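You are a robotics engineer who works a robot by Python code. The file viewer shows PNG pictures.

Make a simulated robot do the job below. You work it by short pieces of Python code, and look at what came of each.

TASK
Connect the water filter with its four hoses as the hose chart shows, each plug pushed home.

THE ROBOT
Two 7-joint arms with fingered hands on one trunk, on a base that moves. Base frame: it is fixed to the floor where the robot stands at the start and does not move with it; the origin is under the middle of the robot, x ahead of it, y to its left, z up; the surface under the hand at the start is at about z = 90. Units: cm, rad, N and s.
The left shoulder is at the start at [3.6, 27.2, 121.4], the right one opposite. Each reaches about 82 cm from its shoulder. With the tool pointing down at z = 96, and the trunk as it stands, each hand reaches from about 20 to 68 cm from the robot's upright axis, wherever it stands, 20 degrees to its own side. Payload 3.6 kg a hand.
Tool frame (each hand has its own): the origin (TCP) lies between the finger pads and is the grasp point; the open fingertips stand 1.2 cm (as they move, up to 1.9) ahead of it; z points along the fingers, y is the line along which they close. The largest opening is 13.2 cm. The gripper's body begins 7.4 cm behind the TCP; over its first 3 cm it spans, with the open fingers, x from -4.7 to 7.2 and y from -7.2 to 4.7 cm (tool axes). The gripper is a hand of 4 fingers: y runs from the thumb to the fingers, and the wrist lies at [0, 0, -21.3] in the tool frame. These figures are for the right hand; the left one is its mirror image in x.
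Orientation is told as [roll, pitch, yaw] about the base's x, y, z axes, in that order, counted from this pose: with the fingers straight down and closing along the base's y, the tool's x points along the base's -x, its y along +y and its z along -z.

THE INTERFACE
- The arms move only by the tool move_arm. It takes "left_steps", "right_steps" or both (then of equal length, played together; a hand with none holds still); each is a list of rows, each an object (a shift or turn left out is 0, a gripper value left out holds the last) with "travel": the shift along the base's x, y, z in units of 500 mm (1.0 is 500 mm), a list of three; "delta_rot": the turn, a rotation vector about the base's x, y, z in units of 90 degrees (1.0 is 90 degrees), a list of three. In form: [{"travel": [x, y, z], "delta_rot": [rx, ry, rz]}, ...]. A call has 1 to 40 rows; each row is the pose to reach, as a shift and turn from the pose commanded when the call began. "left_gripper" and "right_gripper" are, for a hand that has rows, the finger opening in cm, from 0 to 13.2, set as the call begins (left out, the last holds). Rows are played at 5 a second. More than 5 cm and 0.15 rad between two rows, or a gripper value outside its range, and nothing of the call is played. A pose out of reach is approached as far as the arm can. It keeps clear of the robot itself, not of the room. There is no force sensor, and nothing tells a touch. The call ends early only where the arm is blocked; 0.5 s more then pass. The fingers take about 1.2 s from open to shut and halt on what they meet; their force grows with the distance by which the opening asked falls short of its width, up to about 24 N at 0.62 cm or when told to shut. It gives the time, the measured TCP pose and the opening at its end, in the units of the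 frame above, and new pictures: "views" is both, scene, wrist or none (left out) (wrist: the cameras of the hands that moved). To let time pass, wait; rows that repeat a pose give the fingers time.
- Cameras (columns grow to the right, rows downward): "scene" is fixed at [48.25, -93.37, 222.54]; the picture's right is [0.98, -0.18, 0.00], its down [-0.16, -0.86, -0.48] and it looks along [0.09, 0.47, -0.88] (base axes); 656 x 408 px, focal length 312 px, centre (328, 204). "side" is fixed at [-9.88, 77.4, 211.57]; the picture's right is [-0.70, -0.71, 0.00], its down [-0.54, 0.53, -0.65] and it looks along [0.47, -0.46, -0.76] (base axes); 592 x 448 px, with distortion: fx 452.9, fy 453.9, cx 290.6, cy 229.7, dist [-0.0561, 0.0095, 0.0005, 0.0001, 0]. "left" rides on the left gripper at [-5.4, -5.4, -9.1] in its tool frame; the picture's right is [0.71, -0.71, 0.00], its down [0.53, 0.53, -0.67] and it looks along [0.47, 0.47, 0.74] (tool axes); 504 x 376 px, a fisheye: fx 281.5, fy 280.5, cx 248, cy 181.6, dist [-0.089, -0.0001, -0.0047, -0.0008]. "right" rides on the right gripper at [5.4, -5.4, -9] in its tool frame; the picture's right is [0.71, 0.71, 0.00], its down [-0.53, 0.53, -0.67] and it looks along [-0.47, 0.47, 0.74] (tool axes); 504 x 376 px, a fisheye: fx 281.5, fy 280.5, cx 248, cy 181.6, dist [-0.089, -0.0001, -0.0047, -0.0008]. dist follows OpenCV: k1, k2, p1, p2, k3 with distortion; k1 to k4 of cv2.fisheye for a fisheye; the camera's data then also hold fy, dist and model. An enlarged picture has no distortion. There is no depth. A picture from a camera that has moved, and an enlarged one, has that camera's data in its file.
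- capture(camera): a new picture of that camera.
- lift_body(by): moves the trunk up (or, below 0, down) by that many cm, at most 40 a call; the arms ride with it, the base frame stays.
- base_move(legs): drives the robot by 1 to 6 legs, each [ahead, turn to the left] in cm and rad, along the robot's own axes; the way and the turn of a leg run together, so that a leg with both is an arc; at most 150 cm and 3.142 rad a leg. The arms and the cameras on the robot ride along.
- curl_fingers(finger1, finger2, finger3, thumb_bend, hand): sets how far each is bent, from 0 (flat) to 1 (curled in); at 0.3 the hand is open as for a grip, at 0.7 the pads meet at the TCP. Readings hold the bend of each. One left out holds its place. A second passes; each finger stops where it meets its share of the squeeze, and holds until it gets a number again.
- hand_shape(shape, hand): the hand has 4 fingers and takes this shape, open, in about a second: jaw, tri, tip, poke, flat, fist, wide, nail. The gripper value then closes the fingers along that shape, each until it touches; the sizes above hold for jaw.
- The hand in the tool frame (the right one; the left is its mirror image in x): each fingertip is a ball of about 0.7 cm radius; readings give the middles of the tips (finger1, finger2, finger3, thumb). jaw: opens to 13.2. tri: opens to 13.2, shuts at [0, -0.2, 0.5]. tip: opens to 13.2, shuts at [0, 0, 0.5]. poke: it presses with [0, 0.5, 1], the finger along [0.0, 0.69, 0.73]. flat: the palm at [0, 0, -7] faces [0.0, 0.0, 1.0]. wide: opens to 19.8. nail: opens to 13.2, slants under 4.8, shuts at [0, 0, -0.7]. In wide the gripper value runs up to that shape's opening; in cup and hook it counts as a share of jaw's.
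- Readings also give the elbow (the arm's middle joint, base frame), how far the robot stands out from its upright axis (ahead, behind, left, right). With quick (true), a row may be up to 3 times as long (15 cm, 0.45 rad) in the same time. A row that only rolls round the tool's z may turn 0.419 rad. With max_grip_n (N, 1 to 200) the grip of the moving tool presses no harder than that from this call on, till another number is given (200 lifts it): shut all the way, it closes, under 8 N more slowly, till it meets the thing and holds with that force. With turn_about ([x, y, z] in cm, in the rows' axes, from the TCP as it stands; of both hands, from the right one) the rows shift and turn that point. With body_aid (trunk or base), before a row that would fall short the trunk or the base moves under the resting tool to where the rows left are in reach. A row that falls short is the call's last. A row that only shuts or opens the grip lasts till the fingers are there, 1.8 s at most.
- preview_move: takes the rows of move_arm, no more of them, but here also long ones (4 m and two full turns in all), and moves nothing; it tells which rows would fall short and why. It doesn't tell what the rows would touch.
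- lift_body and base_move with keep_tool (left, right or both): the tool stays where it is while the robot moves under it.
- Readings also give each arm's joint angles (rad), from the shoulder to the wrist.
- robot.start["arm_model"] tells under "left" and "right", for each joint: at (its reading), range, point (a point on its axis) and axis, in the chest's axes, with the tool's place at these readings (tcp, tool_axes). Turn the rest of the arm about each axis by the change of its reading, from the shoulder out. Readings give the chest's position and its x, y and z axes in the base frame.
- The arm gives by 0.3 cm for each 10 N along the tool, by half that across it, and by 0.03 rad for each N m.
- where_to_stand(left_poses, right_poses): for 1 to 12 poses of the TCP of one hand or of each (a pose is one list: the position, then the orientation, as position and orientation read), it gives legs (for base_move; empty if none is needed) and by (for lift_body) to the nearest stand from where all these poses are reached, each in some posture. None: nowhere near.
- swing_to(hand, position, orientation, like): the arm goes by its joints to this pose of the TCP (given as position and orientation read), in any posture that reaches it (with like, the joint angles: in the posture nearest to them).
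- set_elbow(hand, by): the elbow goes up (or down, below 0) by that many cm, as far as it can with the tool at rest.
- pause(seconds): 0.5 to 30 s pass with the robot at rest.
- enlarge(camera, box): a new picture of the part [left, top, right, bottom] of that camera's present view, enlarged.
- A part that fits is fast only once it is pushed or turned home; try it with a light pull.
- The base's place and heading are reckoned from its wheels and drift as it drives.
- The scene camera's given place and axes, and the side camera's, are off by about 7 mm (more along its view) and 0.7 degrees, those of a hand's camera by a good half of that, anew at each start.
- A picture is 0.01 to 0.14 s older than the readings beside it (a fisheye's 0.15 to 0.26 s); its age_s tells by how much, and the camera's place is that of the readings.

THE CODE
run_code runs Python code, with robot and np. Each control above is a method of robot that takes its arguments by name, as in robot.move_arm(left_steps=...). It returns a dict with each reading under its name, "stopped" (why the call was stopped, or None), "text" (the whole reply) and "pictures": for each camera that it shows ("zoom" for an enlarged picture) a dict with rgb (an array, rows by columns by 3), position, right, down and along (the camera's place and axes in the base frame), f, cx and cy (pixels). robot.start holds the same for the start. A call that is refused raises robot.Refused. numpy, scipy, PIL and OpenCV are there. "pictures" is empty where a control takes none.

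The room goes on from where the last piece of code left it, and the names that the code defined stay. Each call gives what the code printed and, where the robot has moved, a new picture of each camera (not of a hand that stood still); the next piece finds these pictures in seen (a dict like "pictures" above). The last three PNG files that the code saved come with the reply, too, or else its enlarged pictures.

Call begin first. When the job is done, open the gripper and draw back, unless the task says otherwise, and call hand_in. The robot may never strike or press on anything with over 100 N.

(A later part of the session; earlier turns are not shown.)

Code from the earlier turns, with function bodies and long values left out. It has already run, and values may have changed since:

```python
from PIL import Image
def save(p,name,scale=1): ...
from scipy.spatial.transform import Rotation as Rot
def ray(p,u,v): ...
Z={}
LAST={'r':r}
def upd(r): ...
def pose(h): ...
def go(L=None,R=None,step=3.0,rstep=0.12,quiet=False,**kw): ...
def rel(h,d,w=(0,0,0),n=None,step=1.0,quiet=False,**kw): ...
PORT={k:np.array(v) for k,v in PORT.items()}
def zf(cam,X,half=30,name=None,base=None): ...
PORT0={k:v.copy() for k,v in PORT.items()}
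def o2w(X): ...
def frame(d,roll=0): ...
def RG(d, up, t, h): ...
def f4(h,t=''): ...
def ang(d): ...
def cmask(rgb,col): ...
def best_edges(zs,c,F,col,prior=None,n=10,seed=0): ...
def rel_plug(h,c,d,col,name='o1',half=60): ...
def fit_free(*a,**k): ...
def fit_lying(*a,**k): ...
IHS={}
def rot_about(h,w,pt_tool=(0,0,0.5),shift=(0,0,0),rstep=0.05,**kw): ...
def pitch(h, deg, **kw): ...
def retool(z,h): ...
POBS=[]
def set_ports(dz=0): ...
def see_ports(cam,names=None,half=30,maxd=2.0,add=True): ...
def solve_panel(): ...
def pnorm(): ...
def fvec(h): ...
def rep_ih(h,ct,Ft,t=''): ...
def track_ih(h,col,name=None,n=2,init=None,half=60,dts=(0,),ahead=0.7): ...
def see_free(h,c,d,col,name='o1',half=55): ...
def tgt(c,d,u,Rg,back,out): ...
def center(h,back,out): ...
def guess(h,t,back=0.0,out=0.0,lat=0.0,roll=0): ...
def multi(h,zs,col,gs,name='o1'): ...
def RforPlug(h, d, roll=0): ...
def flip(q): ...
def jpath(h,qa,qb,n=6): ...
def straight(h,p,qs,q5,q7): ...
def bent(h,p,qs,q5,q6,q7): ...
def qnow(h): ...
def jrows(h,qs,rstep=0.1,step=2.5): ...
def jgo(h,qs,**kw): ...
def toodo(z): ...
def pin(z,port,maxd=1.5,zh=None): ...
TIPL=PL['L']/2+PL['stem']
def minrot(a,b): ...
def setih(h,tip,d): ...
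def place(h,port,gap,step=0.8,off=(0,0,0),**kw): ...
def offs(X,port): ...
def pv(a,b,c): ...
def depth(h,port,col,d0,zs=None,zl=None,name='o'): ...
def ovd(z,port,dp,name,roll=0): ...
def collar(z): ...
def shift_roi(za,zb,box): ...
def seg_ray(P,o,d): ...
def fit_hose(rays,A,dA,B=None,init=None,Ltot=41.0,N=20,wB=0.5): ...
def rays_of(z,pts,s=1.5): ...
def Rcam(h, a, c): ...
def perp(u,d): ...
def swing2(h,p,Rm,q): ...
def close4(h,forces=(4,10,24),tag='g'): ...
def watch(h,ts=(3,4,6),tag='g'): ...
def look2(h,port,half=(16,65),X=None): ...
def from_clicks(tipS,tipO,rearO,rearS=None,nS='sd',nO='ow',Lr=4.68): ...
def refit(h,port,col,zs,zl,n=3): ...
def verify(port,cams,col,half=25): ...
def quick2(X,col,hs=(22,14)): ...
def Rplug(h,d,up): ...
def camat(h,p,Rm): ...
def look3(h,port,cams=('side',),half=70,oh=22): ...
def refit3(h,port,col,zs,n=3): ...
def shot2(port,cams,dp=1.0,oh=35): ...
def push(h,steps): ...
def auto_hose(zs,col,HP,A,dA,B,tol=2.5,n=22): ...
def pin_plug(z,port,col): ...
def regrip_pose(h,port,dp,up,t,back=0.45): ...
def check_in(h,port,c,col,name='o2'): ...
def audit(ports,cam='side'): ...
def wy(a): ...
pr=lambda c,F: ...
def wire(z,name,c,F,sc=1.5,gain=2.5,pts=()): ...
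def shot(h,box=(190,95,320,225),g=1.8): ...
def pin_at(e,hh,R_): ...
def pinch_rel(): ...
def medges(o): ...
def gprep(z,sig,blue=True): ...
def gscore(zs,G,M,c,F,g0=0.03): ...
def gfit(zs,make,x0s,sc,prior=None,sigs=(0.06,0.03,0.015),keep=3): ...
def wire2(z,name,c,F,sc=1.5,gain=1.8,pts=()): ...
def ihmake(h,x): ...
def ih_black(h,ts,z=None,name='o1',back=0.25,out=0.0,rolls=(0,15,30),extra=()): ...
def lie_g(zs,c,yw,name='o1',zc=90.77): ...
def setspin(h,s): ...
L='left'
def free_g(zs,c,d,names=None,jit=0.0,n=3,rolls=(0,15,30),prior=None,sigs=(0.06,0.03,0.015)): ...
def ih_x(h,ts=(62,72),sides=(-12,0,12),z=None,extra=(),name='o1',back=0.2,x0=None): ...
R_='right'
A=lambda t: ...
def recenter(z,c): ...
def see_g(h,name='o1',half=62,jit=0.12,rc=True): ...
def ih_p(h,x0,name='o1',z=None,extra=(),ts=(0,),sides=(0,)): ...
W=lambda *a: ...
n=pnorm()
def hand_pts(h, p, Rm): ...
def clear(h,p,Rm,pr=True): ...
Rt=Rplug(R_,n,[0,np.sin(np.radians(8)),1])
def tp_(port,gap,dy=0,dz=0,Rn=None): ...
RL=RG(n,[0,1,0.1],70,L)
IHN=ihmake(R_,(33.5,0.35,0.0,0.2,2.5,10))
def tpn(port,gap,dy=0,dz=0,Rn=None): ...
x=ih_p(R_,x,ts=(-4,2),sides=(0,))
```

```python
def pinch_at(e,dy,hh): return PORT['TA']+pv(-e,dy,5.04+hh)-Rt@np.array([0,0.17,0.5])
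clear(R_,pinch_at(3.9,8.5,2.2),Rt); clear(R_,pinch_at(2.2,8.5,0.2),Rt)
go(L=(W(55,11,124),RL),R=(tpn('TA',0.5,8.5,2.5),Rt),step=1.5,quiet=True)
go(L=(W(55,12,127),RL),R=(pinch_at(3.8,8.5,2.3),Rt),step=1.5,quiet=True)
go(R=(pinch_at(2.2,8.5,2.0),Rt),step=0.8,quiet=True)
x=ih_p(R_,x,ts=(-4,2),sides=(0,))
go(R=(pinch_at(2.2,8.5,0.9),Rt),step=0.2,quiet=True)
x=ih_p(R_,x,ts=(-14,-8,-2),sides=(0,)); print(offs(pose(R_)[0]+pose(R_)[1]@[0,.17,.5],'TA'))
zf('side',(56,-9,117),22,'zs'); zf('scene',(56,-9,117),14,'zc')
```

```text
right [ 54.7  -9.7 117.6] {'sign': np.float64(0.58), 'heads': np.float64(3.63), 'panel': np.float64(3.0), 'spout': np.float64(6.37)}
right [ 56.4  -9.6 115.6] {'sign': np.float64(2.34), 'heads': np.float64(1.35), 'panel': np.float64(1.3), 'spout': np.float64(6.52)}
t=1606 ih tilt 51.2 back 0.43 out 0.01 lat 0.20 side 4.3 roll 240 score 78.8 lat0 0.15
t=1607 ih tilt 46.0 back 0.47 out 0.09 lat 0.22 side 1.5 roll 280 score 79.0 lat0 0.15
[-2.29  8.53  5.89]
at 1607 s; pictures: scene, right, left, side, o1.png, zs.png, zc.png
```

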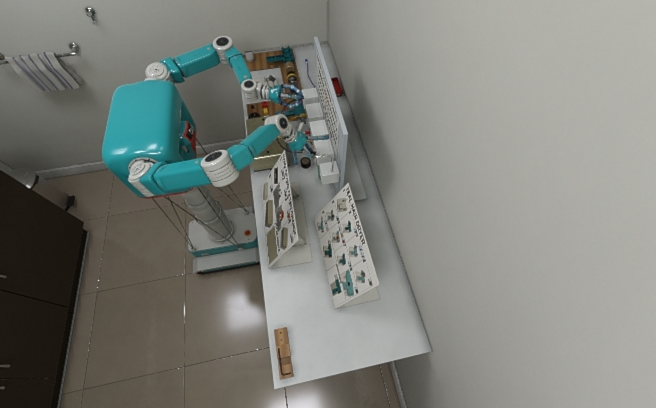

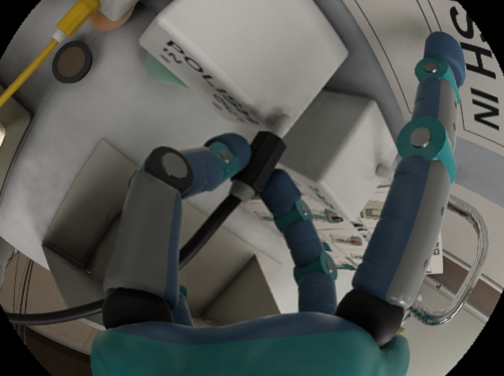

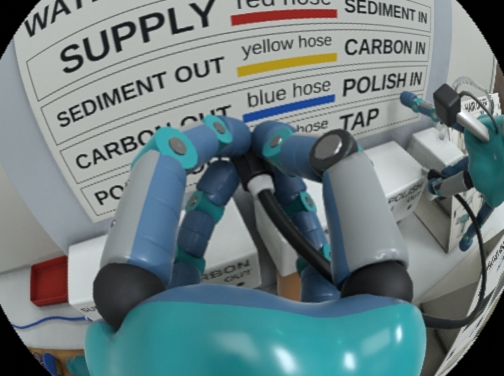

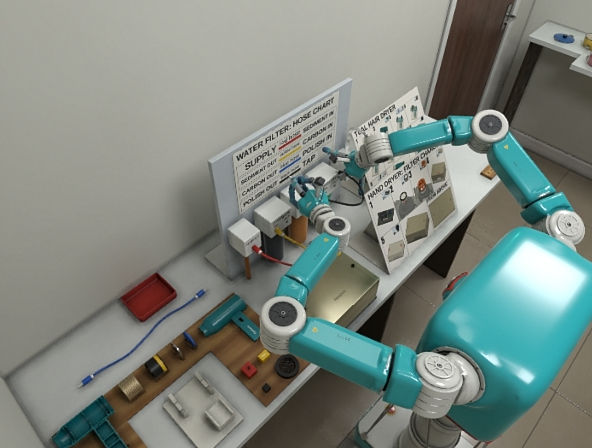

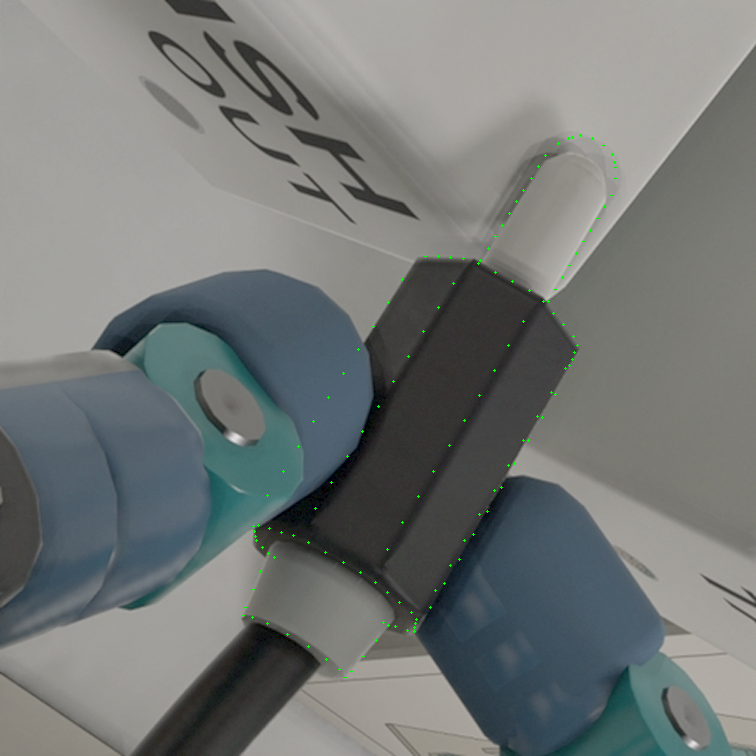

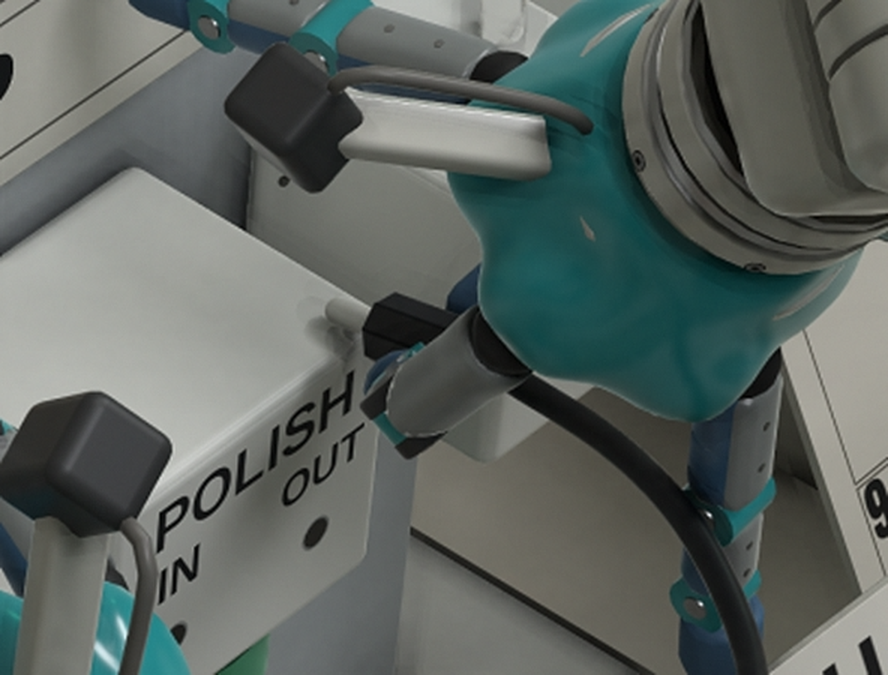

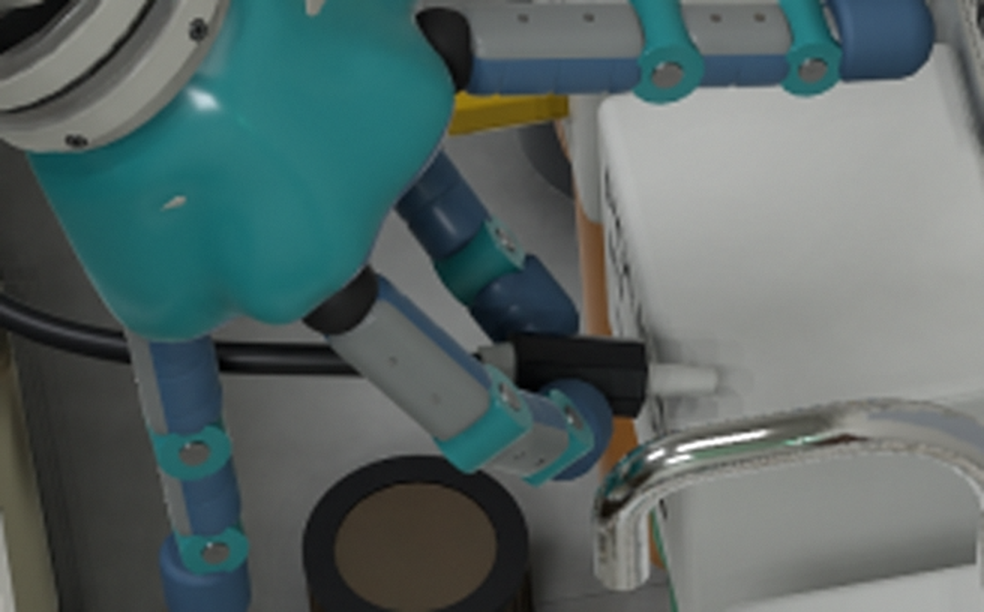

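```python
go(R=(pinch_at(2.3,9.2,1.1),Rt),step=0.3,quiet=True)
for hh in (0.5,0.2):
    go(R=(pinch_at(2.3,9.2,hh),Rt),step=0.12,quiet=True)
    x[5]%=45; x=ih_p(R_,x,ts=(-10,-5,0),sides=(0,)); print(offs(pose(R_)[0]+pose(R_)[1]@[0,.17,.5],'TA'))
    if x[0]<32: break
f4(R_)
```

```text
t=1610 ih tilt 38.2 back 0.47 out 0.10 lat 0.23 side 2.0 roll 15 score 77.6 lat0 0.15
[-2.32  9.2   5.62]
t=1612 ih tilt 36.6 back 0.42 out 0.12 lat 0.22 side 1.8 roll 20 score 80.6 lat0 0.15
[-2.32  9.17  5.24]
 open 8.32 [0.04, 0.66, 0.19, 0.68] [[9.74, 0.03, -0.93], [-0.03, 1.35, 0.49], [-8.29, 0.0, 0.09], [-0.08, -1.06, 0.56]]
at 1612 s; pictures: scene, right, side, o1.png
```

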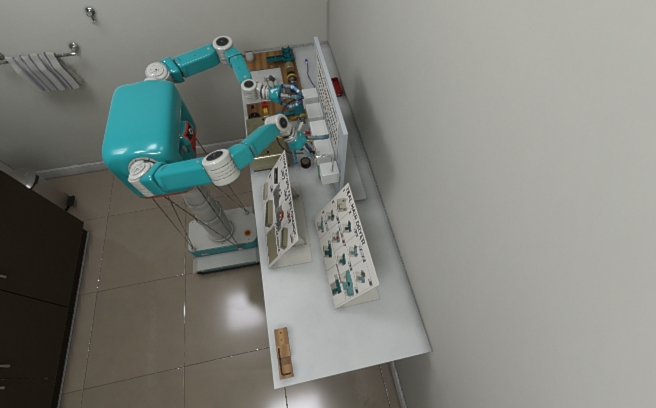

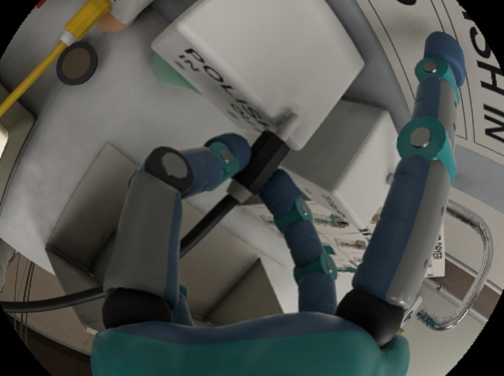

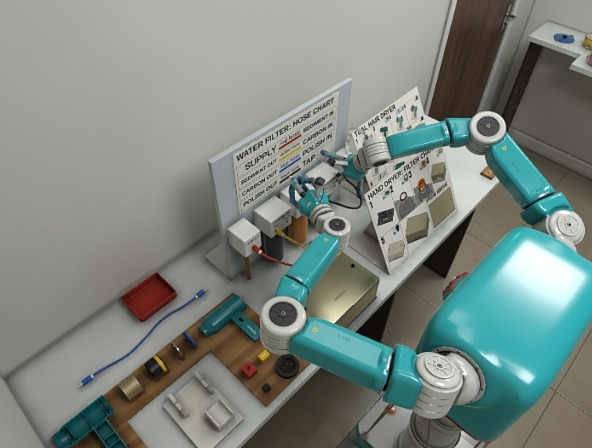

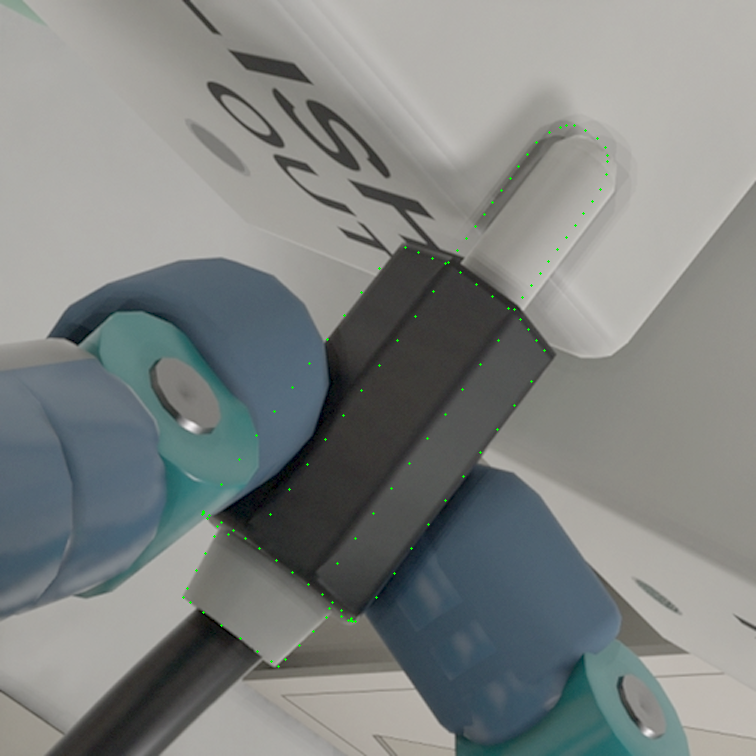

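```python
go(R=(pinch_at(2.3,9.2,0.05),Rt),step=0.1,quiet=True)
go(R=(pinch_at(3.9,9.0,0.5),Rt),step=0.6,quiet=True)
IHN=ihmake(R_,(32,0.42,0.02,0.2,3,10))
go(L=(W(55,9,123),RL),R=(tpn('TA',0.55,7,1.5),Rt),step=2.0,quiet=True)
go(L=(W(55,4.5,121.5),RL),R=(tpn('TA',0.5,0,0.15),Rt),step=1.5)
x=ih_p(R_,(32,0.42,0.0,0.2,3,10),ts=(-5,0,5),sides=(-1.5,1.5))
p,Rm=pose(R_); ct,Ft=IHS[R_]; print(offs(p+Rm@(ct+TIPL*Ft[:,0]),'TA'),ang(Rm@Ft[:,0])-ang(n))
Z['sd']=toodo(zf('side',o2w(PORT['TA']-1.2*n),12)); wire2(Z['sd'],'o2',p+Rm@ct,Rm@Ft,pts=[PORT['TA']])
Z['ow']=retool(zf(R_,PORT['TA']-1.2*n,70),R_); wire2(Z['ow'],'o1',p+Rm@ct,Rm@Ft,pts=[PORT['TA']])
Z['lw']=retool(zf(L,PORT['TA']-1.2*n,22),L); wire2(Z['lw'],'o3',p+Rm@ct,Rm@Ft,pts=[PORT['TA']])
```

```text
left [ 46.94   4.36 121.52] [-87.2, -50.4, 68.3] open 0.83 q [1.43, 0.52, -1.34, 1.65, -0.09, -1.07, -2.37] elb [19.0, 39.0, 125.0]
right [ 46.42 -18.42 110.59] [8.3, 32.8, -171.0] open 8.32 q [1.78, 0.95, -1.83, 1.57, -1.81, 0.93, -0.55] elb [14.0, -35.0, 138.0]
t=1616 ih tilt 41.7 back 0.41 out -0.03 lat 0.15 side 4.5 roll 16 score 85.5 lat0 0.11
[-0.79 -0.11 -0.24] [-1.63 -8.06]
at 1620 s; pictures: scene, right, left, side, o2.png, o1.png, o3.png
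```

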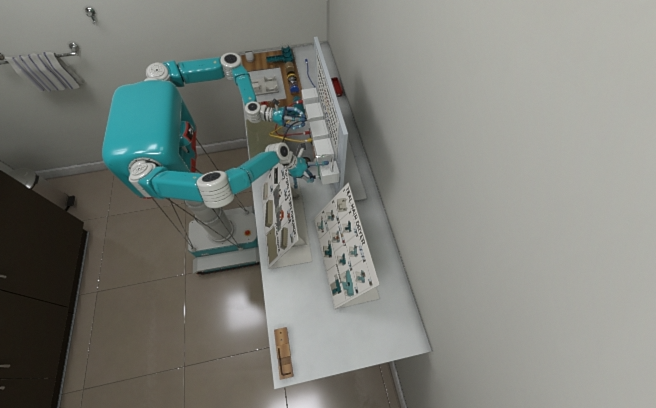

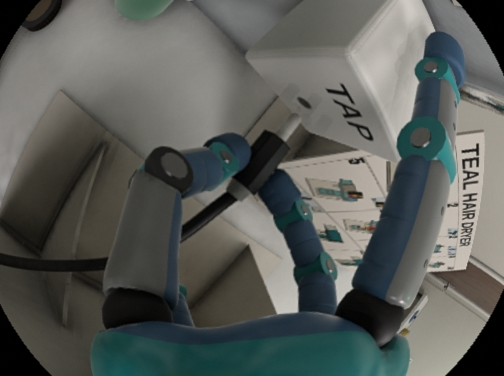

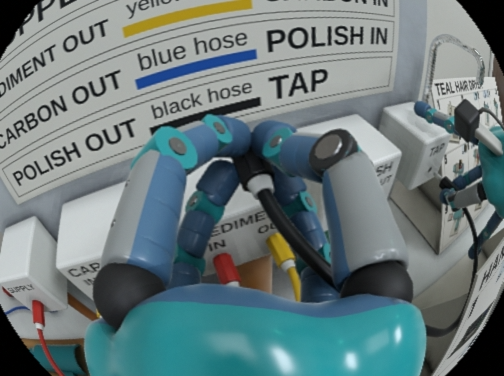

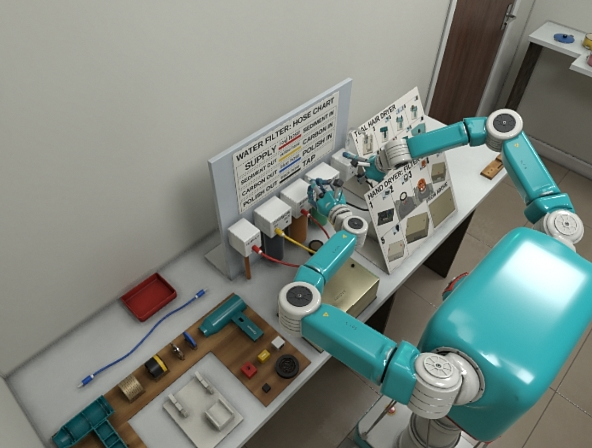

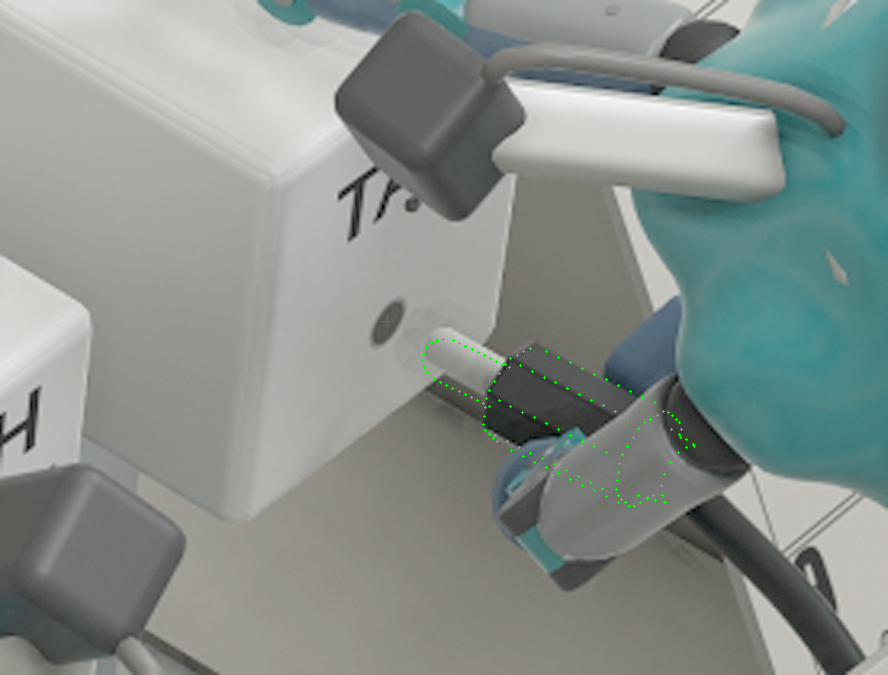

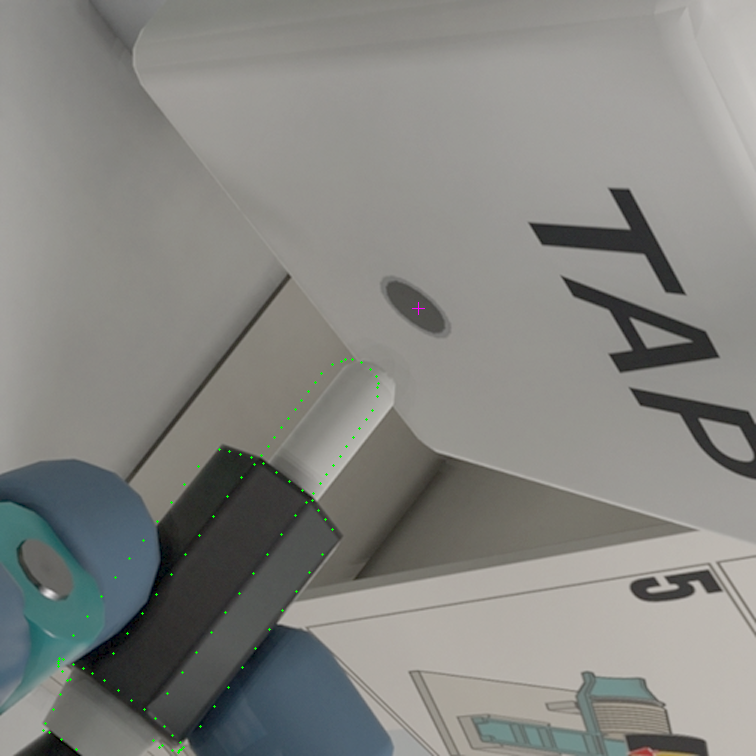

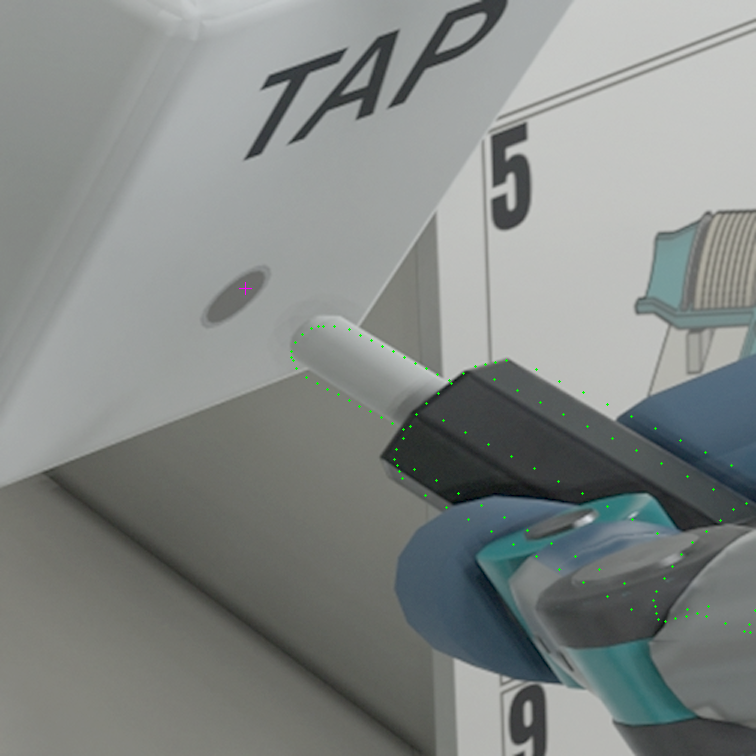

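```python
def pinm(z,u,v,port):
    o,d=ray(z,u/1.5,v/1.5); e=PORT[port]-o; e=e-d*(e@d); q=dict(z); q['position']=np.array(z['position'])+e; return q
def multi_g(zs,c,F,port,nn=6,names=('o1','o2','o3'),sig=3):
    rng=np.random.default_rng(1)
    make=lambda x:(c+x[:3],F@Rot.from_rotvec(np.radians([0,x[3],x[4]])).as_matrix()@Rot.from_euler('x',x[5],degrees=True).as_matrix())
    X0=[np.r_[0,0,0,0,0,r] for r in (0,15,30)]+[np.r_[rng.normal(0,.06,3),rng.normal(0,sig,2),rng.uniform(0,45)] for _ in range(nn)]
    x,s=gfit(zs,make,X0,(.08,.08,.08,2.5,2.5,6),keep=3); c2,F2=make(x); of=offs(c2+TIPL*F2[:,0],port)
    print('tip offs',of.round(2),'dir',(ang(F2[:,0])-ang(pnorm())).round(1),'score %.0f'%s)
    for z,nm in zip(zs,names): wire2(z,nm,c2,F2,pts=[PORT[port]])
    return c2,F2,of
zs3=[pinm(Z['ow'],416,307,'TA'),pinm(Z['sd'],387.5,322,'TA'),pinm(Z['lw'],236,297,'TA')]
c_,F_,of=multi_g(zs3,p+Rm@ct,Rm@Ft,'TA',nn=10); rep_ih(R_,Rm.T@(c_-p),Rm.T@F_)
```

```text
tip offs [-0.72 -0.19 -0.03] dir [-1.9 -3.3] score 203
right  tilt 37.1 side 5.3 | back 0.47 out 0.04 lat 0.21 | roll 30 tip [2.65 0.48 2.55]
at 1620 s; pictures: o1.png, o2.png, o3.png
```

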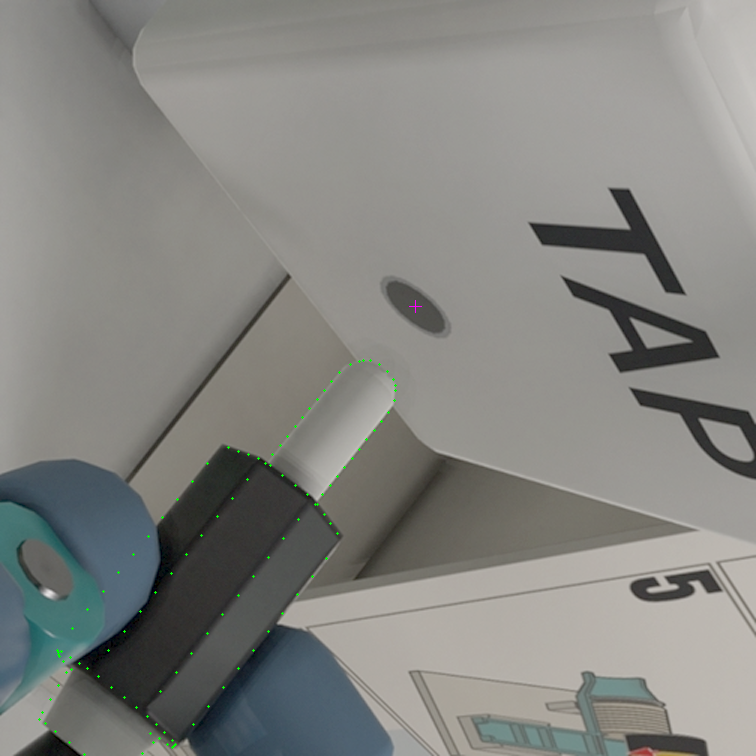

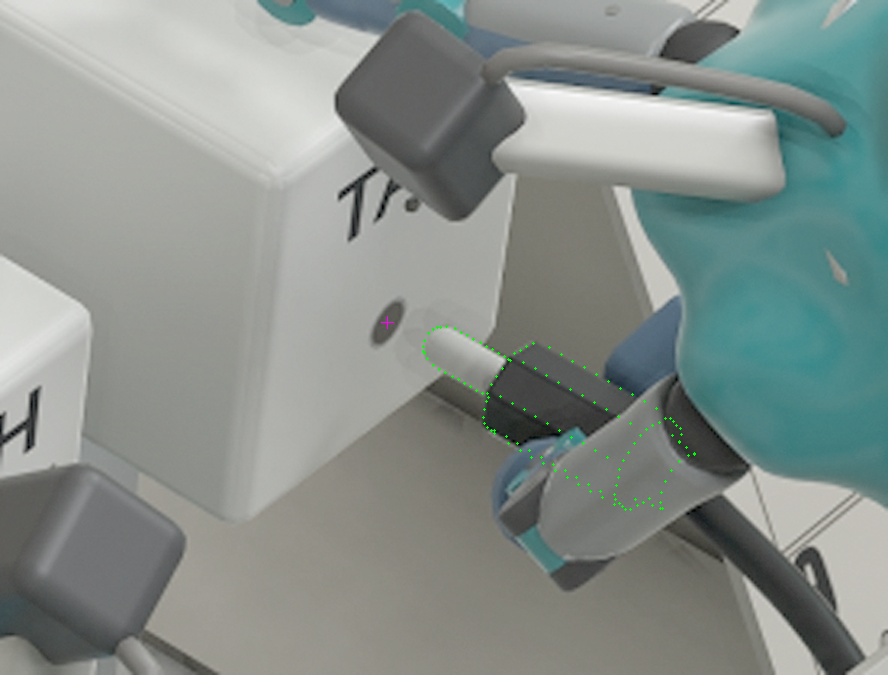

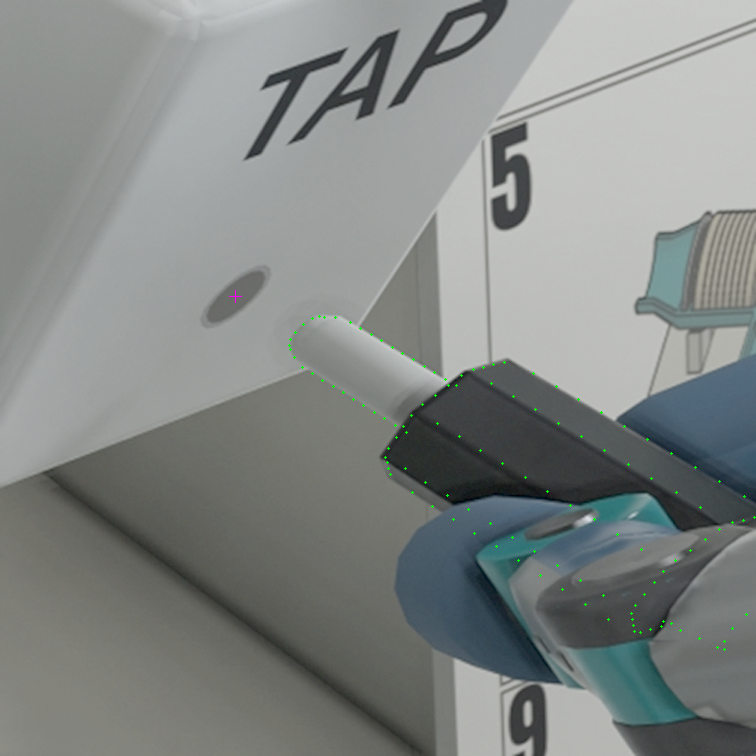

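```python
IHS[R_]=(Rm.T@(c_-p),Rm.T@F_)
EO={k:np.array(z['position'])-np.array(Z[k]['position']) for k,z in zip(('ow','sd','lw'),zs3)}; print(EO)
def views(port,h=R_,o=L,cams=('ow','sd','lw')):
    X=PORT[port]-1.3*pnorm(); out=[]
    for k in cams:
        z=retool(zf(h,X,70),h) if k=='ow' else toodo(zf('side',o2w(X),12)) if k=='sd' else toodo(zf('scene',o2w(X),9)) if k=='sc' else retool(zf(o,X,22),o)
        Z[k]=z; q=dict(z); q['position']=np.array(z['position'])+EO.get(k,0); out.append(q)
    return out
place(R_,'TA',0.3,step=0.2)
p,Rm=pose(R_); ct,Ft=IHS[R_]; zs3=views('TA'); c_,F_,of=multi_g(zs3,p+Rm@ct,Rm@Ft,'TA',nn=4,sig=2); IHS[R_]=(Rm.T@(c_-p),Rm.T@F_); rep_ih(R_,*IHS[R_]); clear(R_,p,Rm)
```

```text
{'ow': array([ 0.  , -0.02,  0.02]), 'sd': array([ 0.  , -0.01,  0.01]), 'lw': array([ 0.  , -0.08,  0.1 ])}
right [ 46.87 -18.43 110.29] [8.8, 36.2, -169.0] open 8.32 q [1.77, 0.97, -1.83, 1.61, -1.9, 0.88, -0.5] elb [14.0, -36.0, 137.0]
tip offs [-0.26  0.04  0.18] dir [-0.3  1.6] score 173
right  tilt 35.6 side 5.7 | back 0.45 out -0.18 lat 0.10 | roll 30 tip [2.82 0.39 2.3 ]
right [ 55.2 -18.2 110.3] {'sign': np.float64(0.79), 'heads': np.float64(0.94), 'panel': np.float64(3.09), 'spout': np.float64(2.05)}
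at 1625 s; pictures: scene, right, side, o1.png, o2.png, o3.png
```

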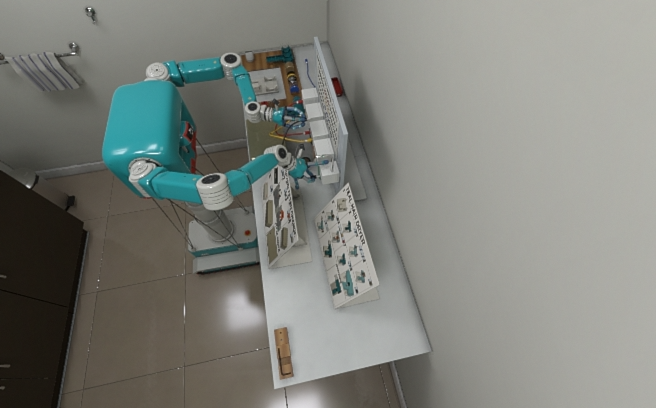

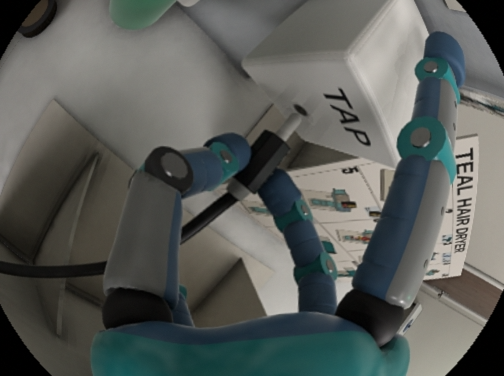

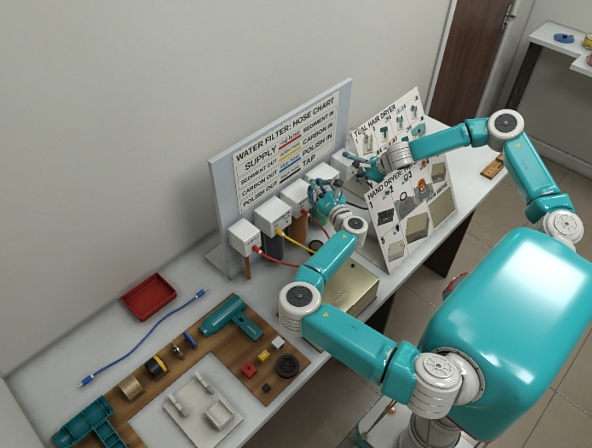

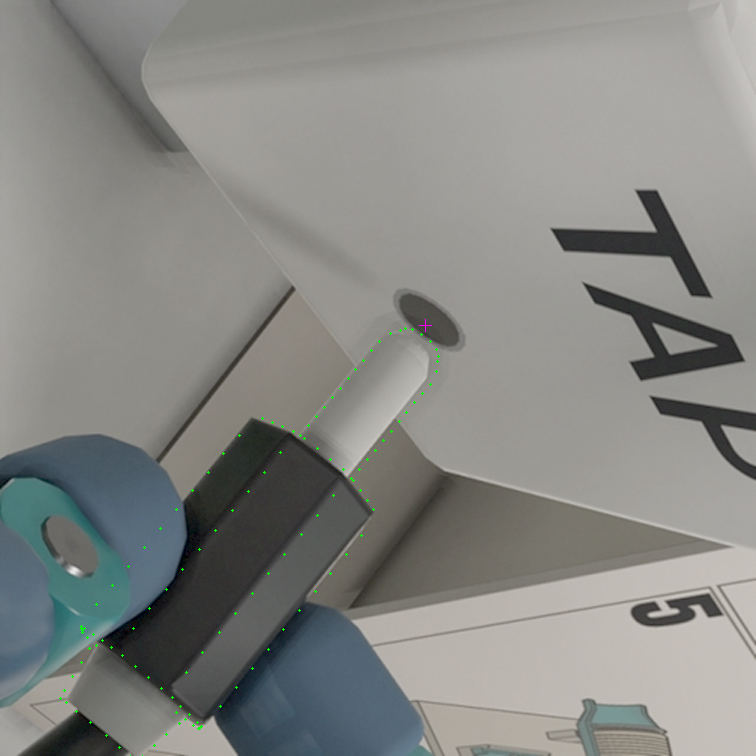

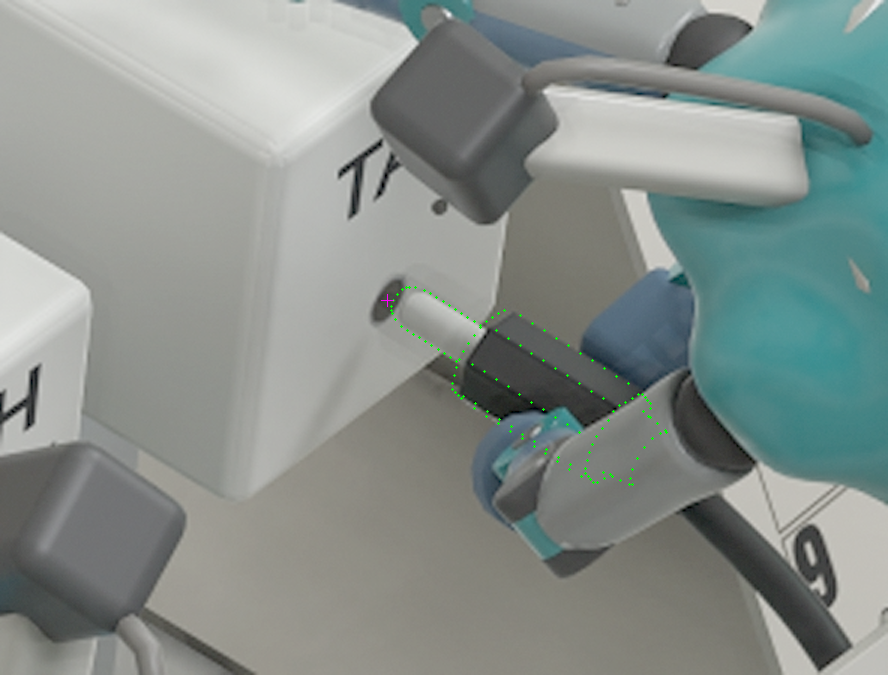

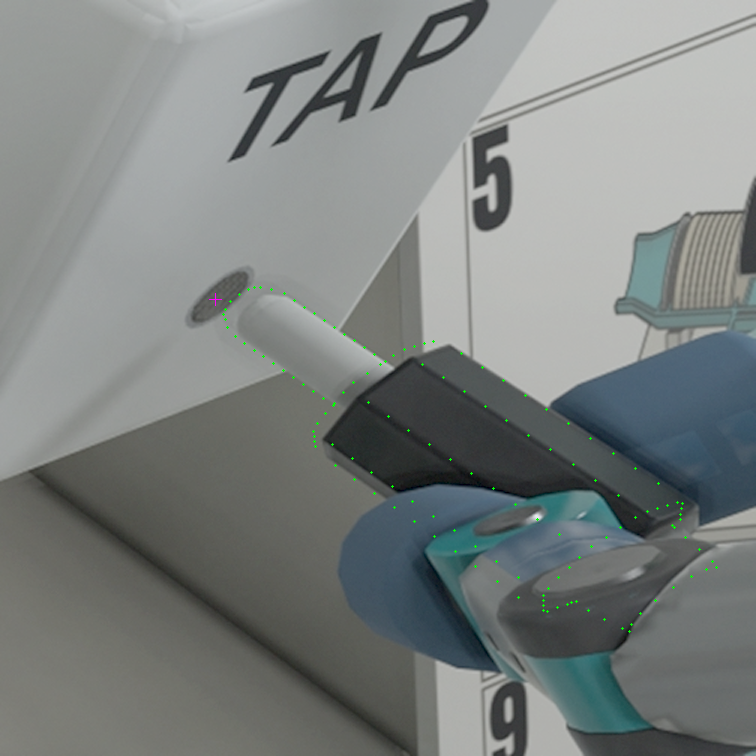

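```python
zs3=[pinm(Z['ow'],430,320,'TA'),pinm(Z['sd'],387.5,300.5,'TA'),pinm(Z['lw'],220.5,297,'TA')]
c0_=p+Rm@guess(R_,37,0.47,0.04,0.21)[0]
c_,F_,of=multi_g(zs3,c0_,Rm@ihmake(R_,(37,0.47,0.04,0.21,5.3,30))[1],'TA',nn=14,sig=1.5); IHS[R_]=(Rm.T@(c_-p),Rm.T@F_); rep_ih(R_,*IHS[R_])
```

```text
tip offs [-0.29  0.06  0.13] dir [1.9 3.3] score 197
right  tilt 33.6 side 3.7 | back 0.41 out -0.02 lat 0.18 | roll 30 tip [2.77 0.36 2.31]
at 1625 s; pictures: o1.png, o2.png, o3.png
```

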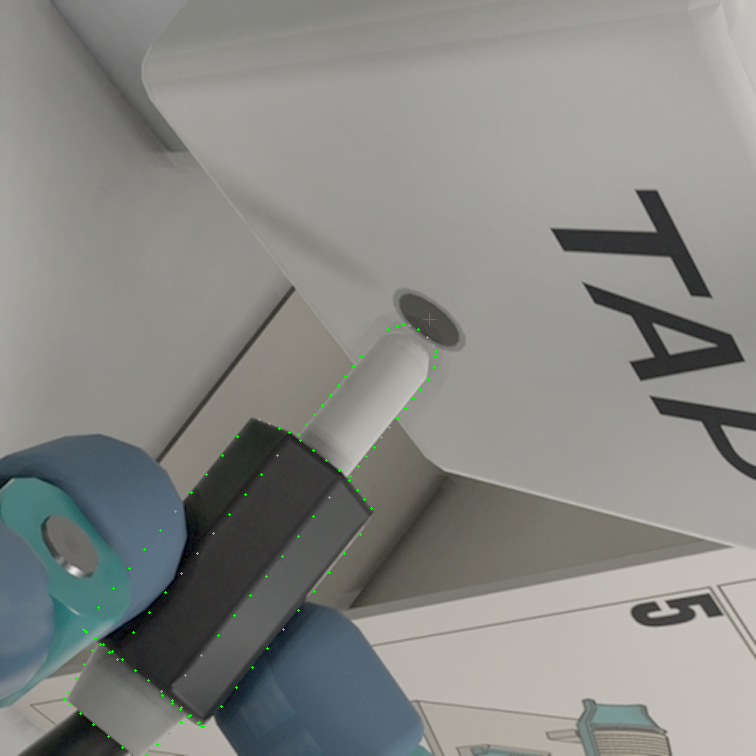

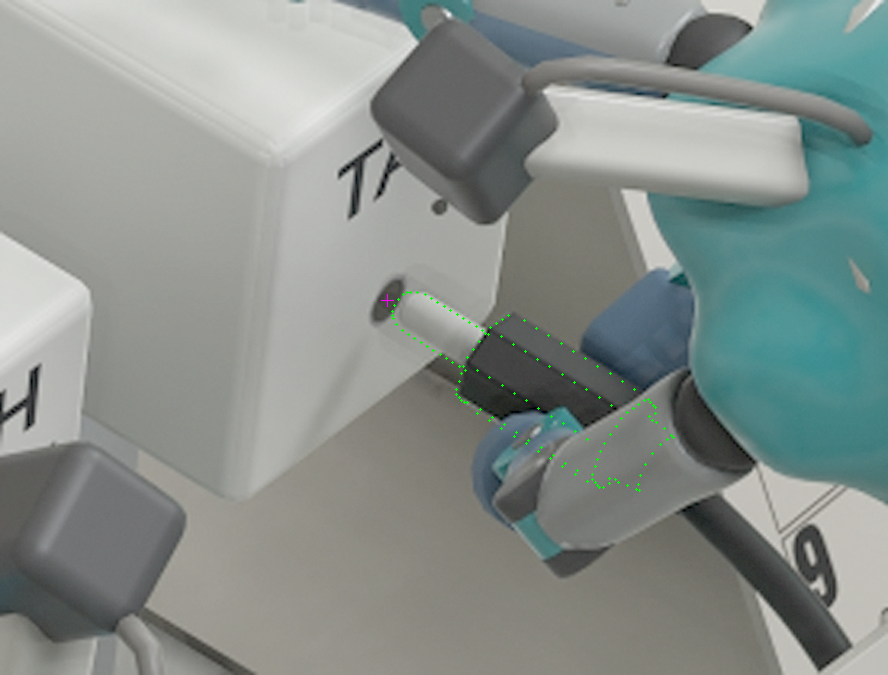

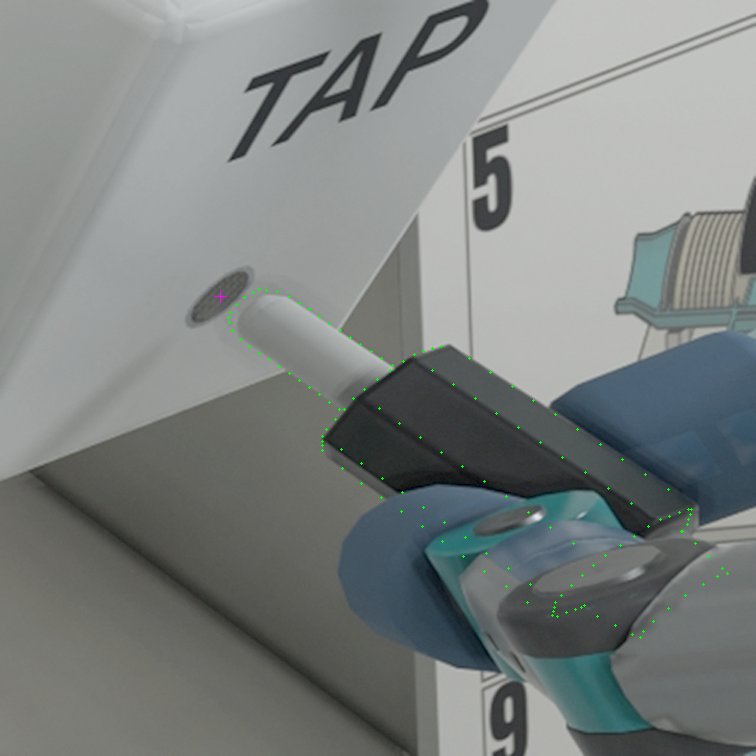

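```python
z=toodo(zf('scene',o2w(PORT['TA']-1.0*n),7)); Z['sc']=z
wire2(z,'o1',c_,F_,pts=[PORT['TA']]); save(z,'o2.png',1.5)
```

```text
at 1629 s; pictures: o1.png, o2.png
```

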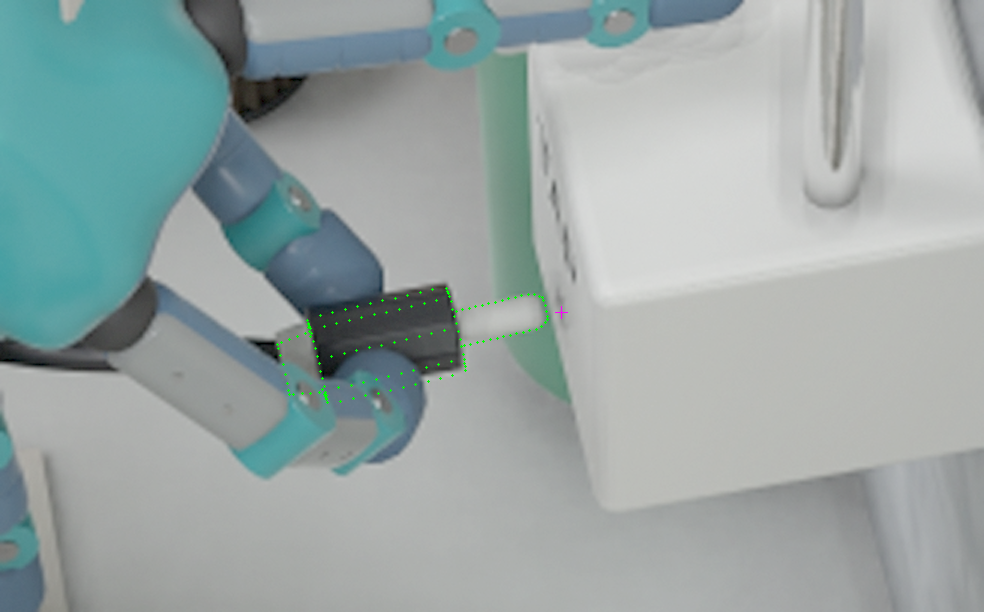

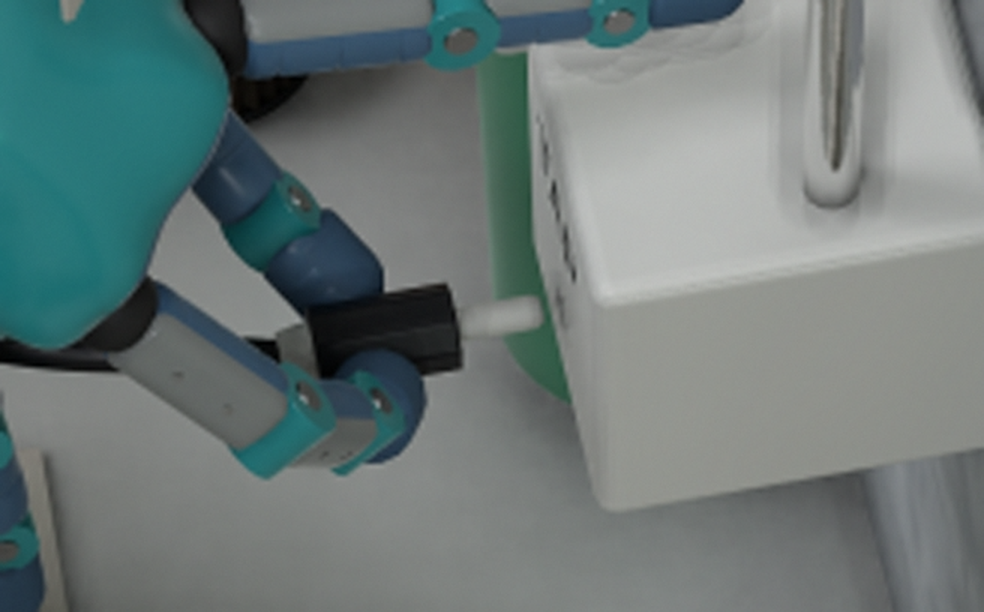

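```python
p0=pose(R_)[0].copy()
rel(R_,pv(0.7,0,-0.04),step=0.1,quiet=True); print(offs(pose(R_)[0],'TA')-offs(p0,'TA'))
ims=[shot(R_,(220,80,340,200))]
rel(R_,pv(0.8,0,0),step=0.1,quiet=True); print(offs(pose(R_)[0],'TA')-offs(p0,'TA')); f4(R_)
ims.append(shot(R_,(220,80,340,200))); Image.fromarray(np.hstack(ims)).save('g.png')
zs3=views('TA',cams=('sd','sc'))
def seat_g(zs,port,dps=(0.4,0.8,1.2,1.6),names=('o1','o2','o3')):
    n=pnorm(); make=lambda x:(PORT[port]+pv(x[0]-TIPL,x[1],x[2]),frame(n)@Rot.from_rotvec(np.radians([0,x[3],x[4]])).as_matrix()@Rot.from_euler('x',x[5],degrees=True).as_matrix())
    x,s=gfit(zs,make,[(d,0,0,0,0,r) for d in dps for r in (0,15,30)],(.1,.05,.05,1.5,1.5,6),prior=lambda x:(x[1]/.08)**2+(x[2]/.08)**2+(x[3]/3)**2+(x[4]/3)**2)
    print(port,'depth %.2f dy %.2f dz %.2f pitch %.1f yaw %.1f roll %.0f'%tuple(x),'score %.0f'%s)
    for z,nm in zip(zs,names): wire2(z,nm,*make(x))
    return x
xs=seat_g(zs3,'TA')
```

```text
[0.52 0.04 0.05]
[1.16 0.15 0.02]
 open 8.32 [0.04, 0.66, 0.19, 0.68] [[9.74, 0.03, -0.93], [0.01, 1.31, 0.37], [-8.29, 0.0, 0.09], [-0.08, -1.06, 0.56]]
TA depth 0.87 dy -0.00 dz 0.01 pitch -1.2 yaw 3.2 roll 3 score 106
at 1636 s; pictures: scene, right, side, g.png, o1.png, o2.png
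```

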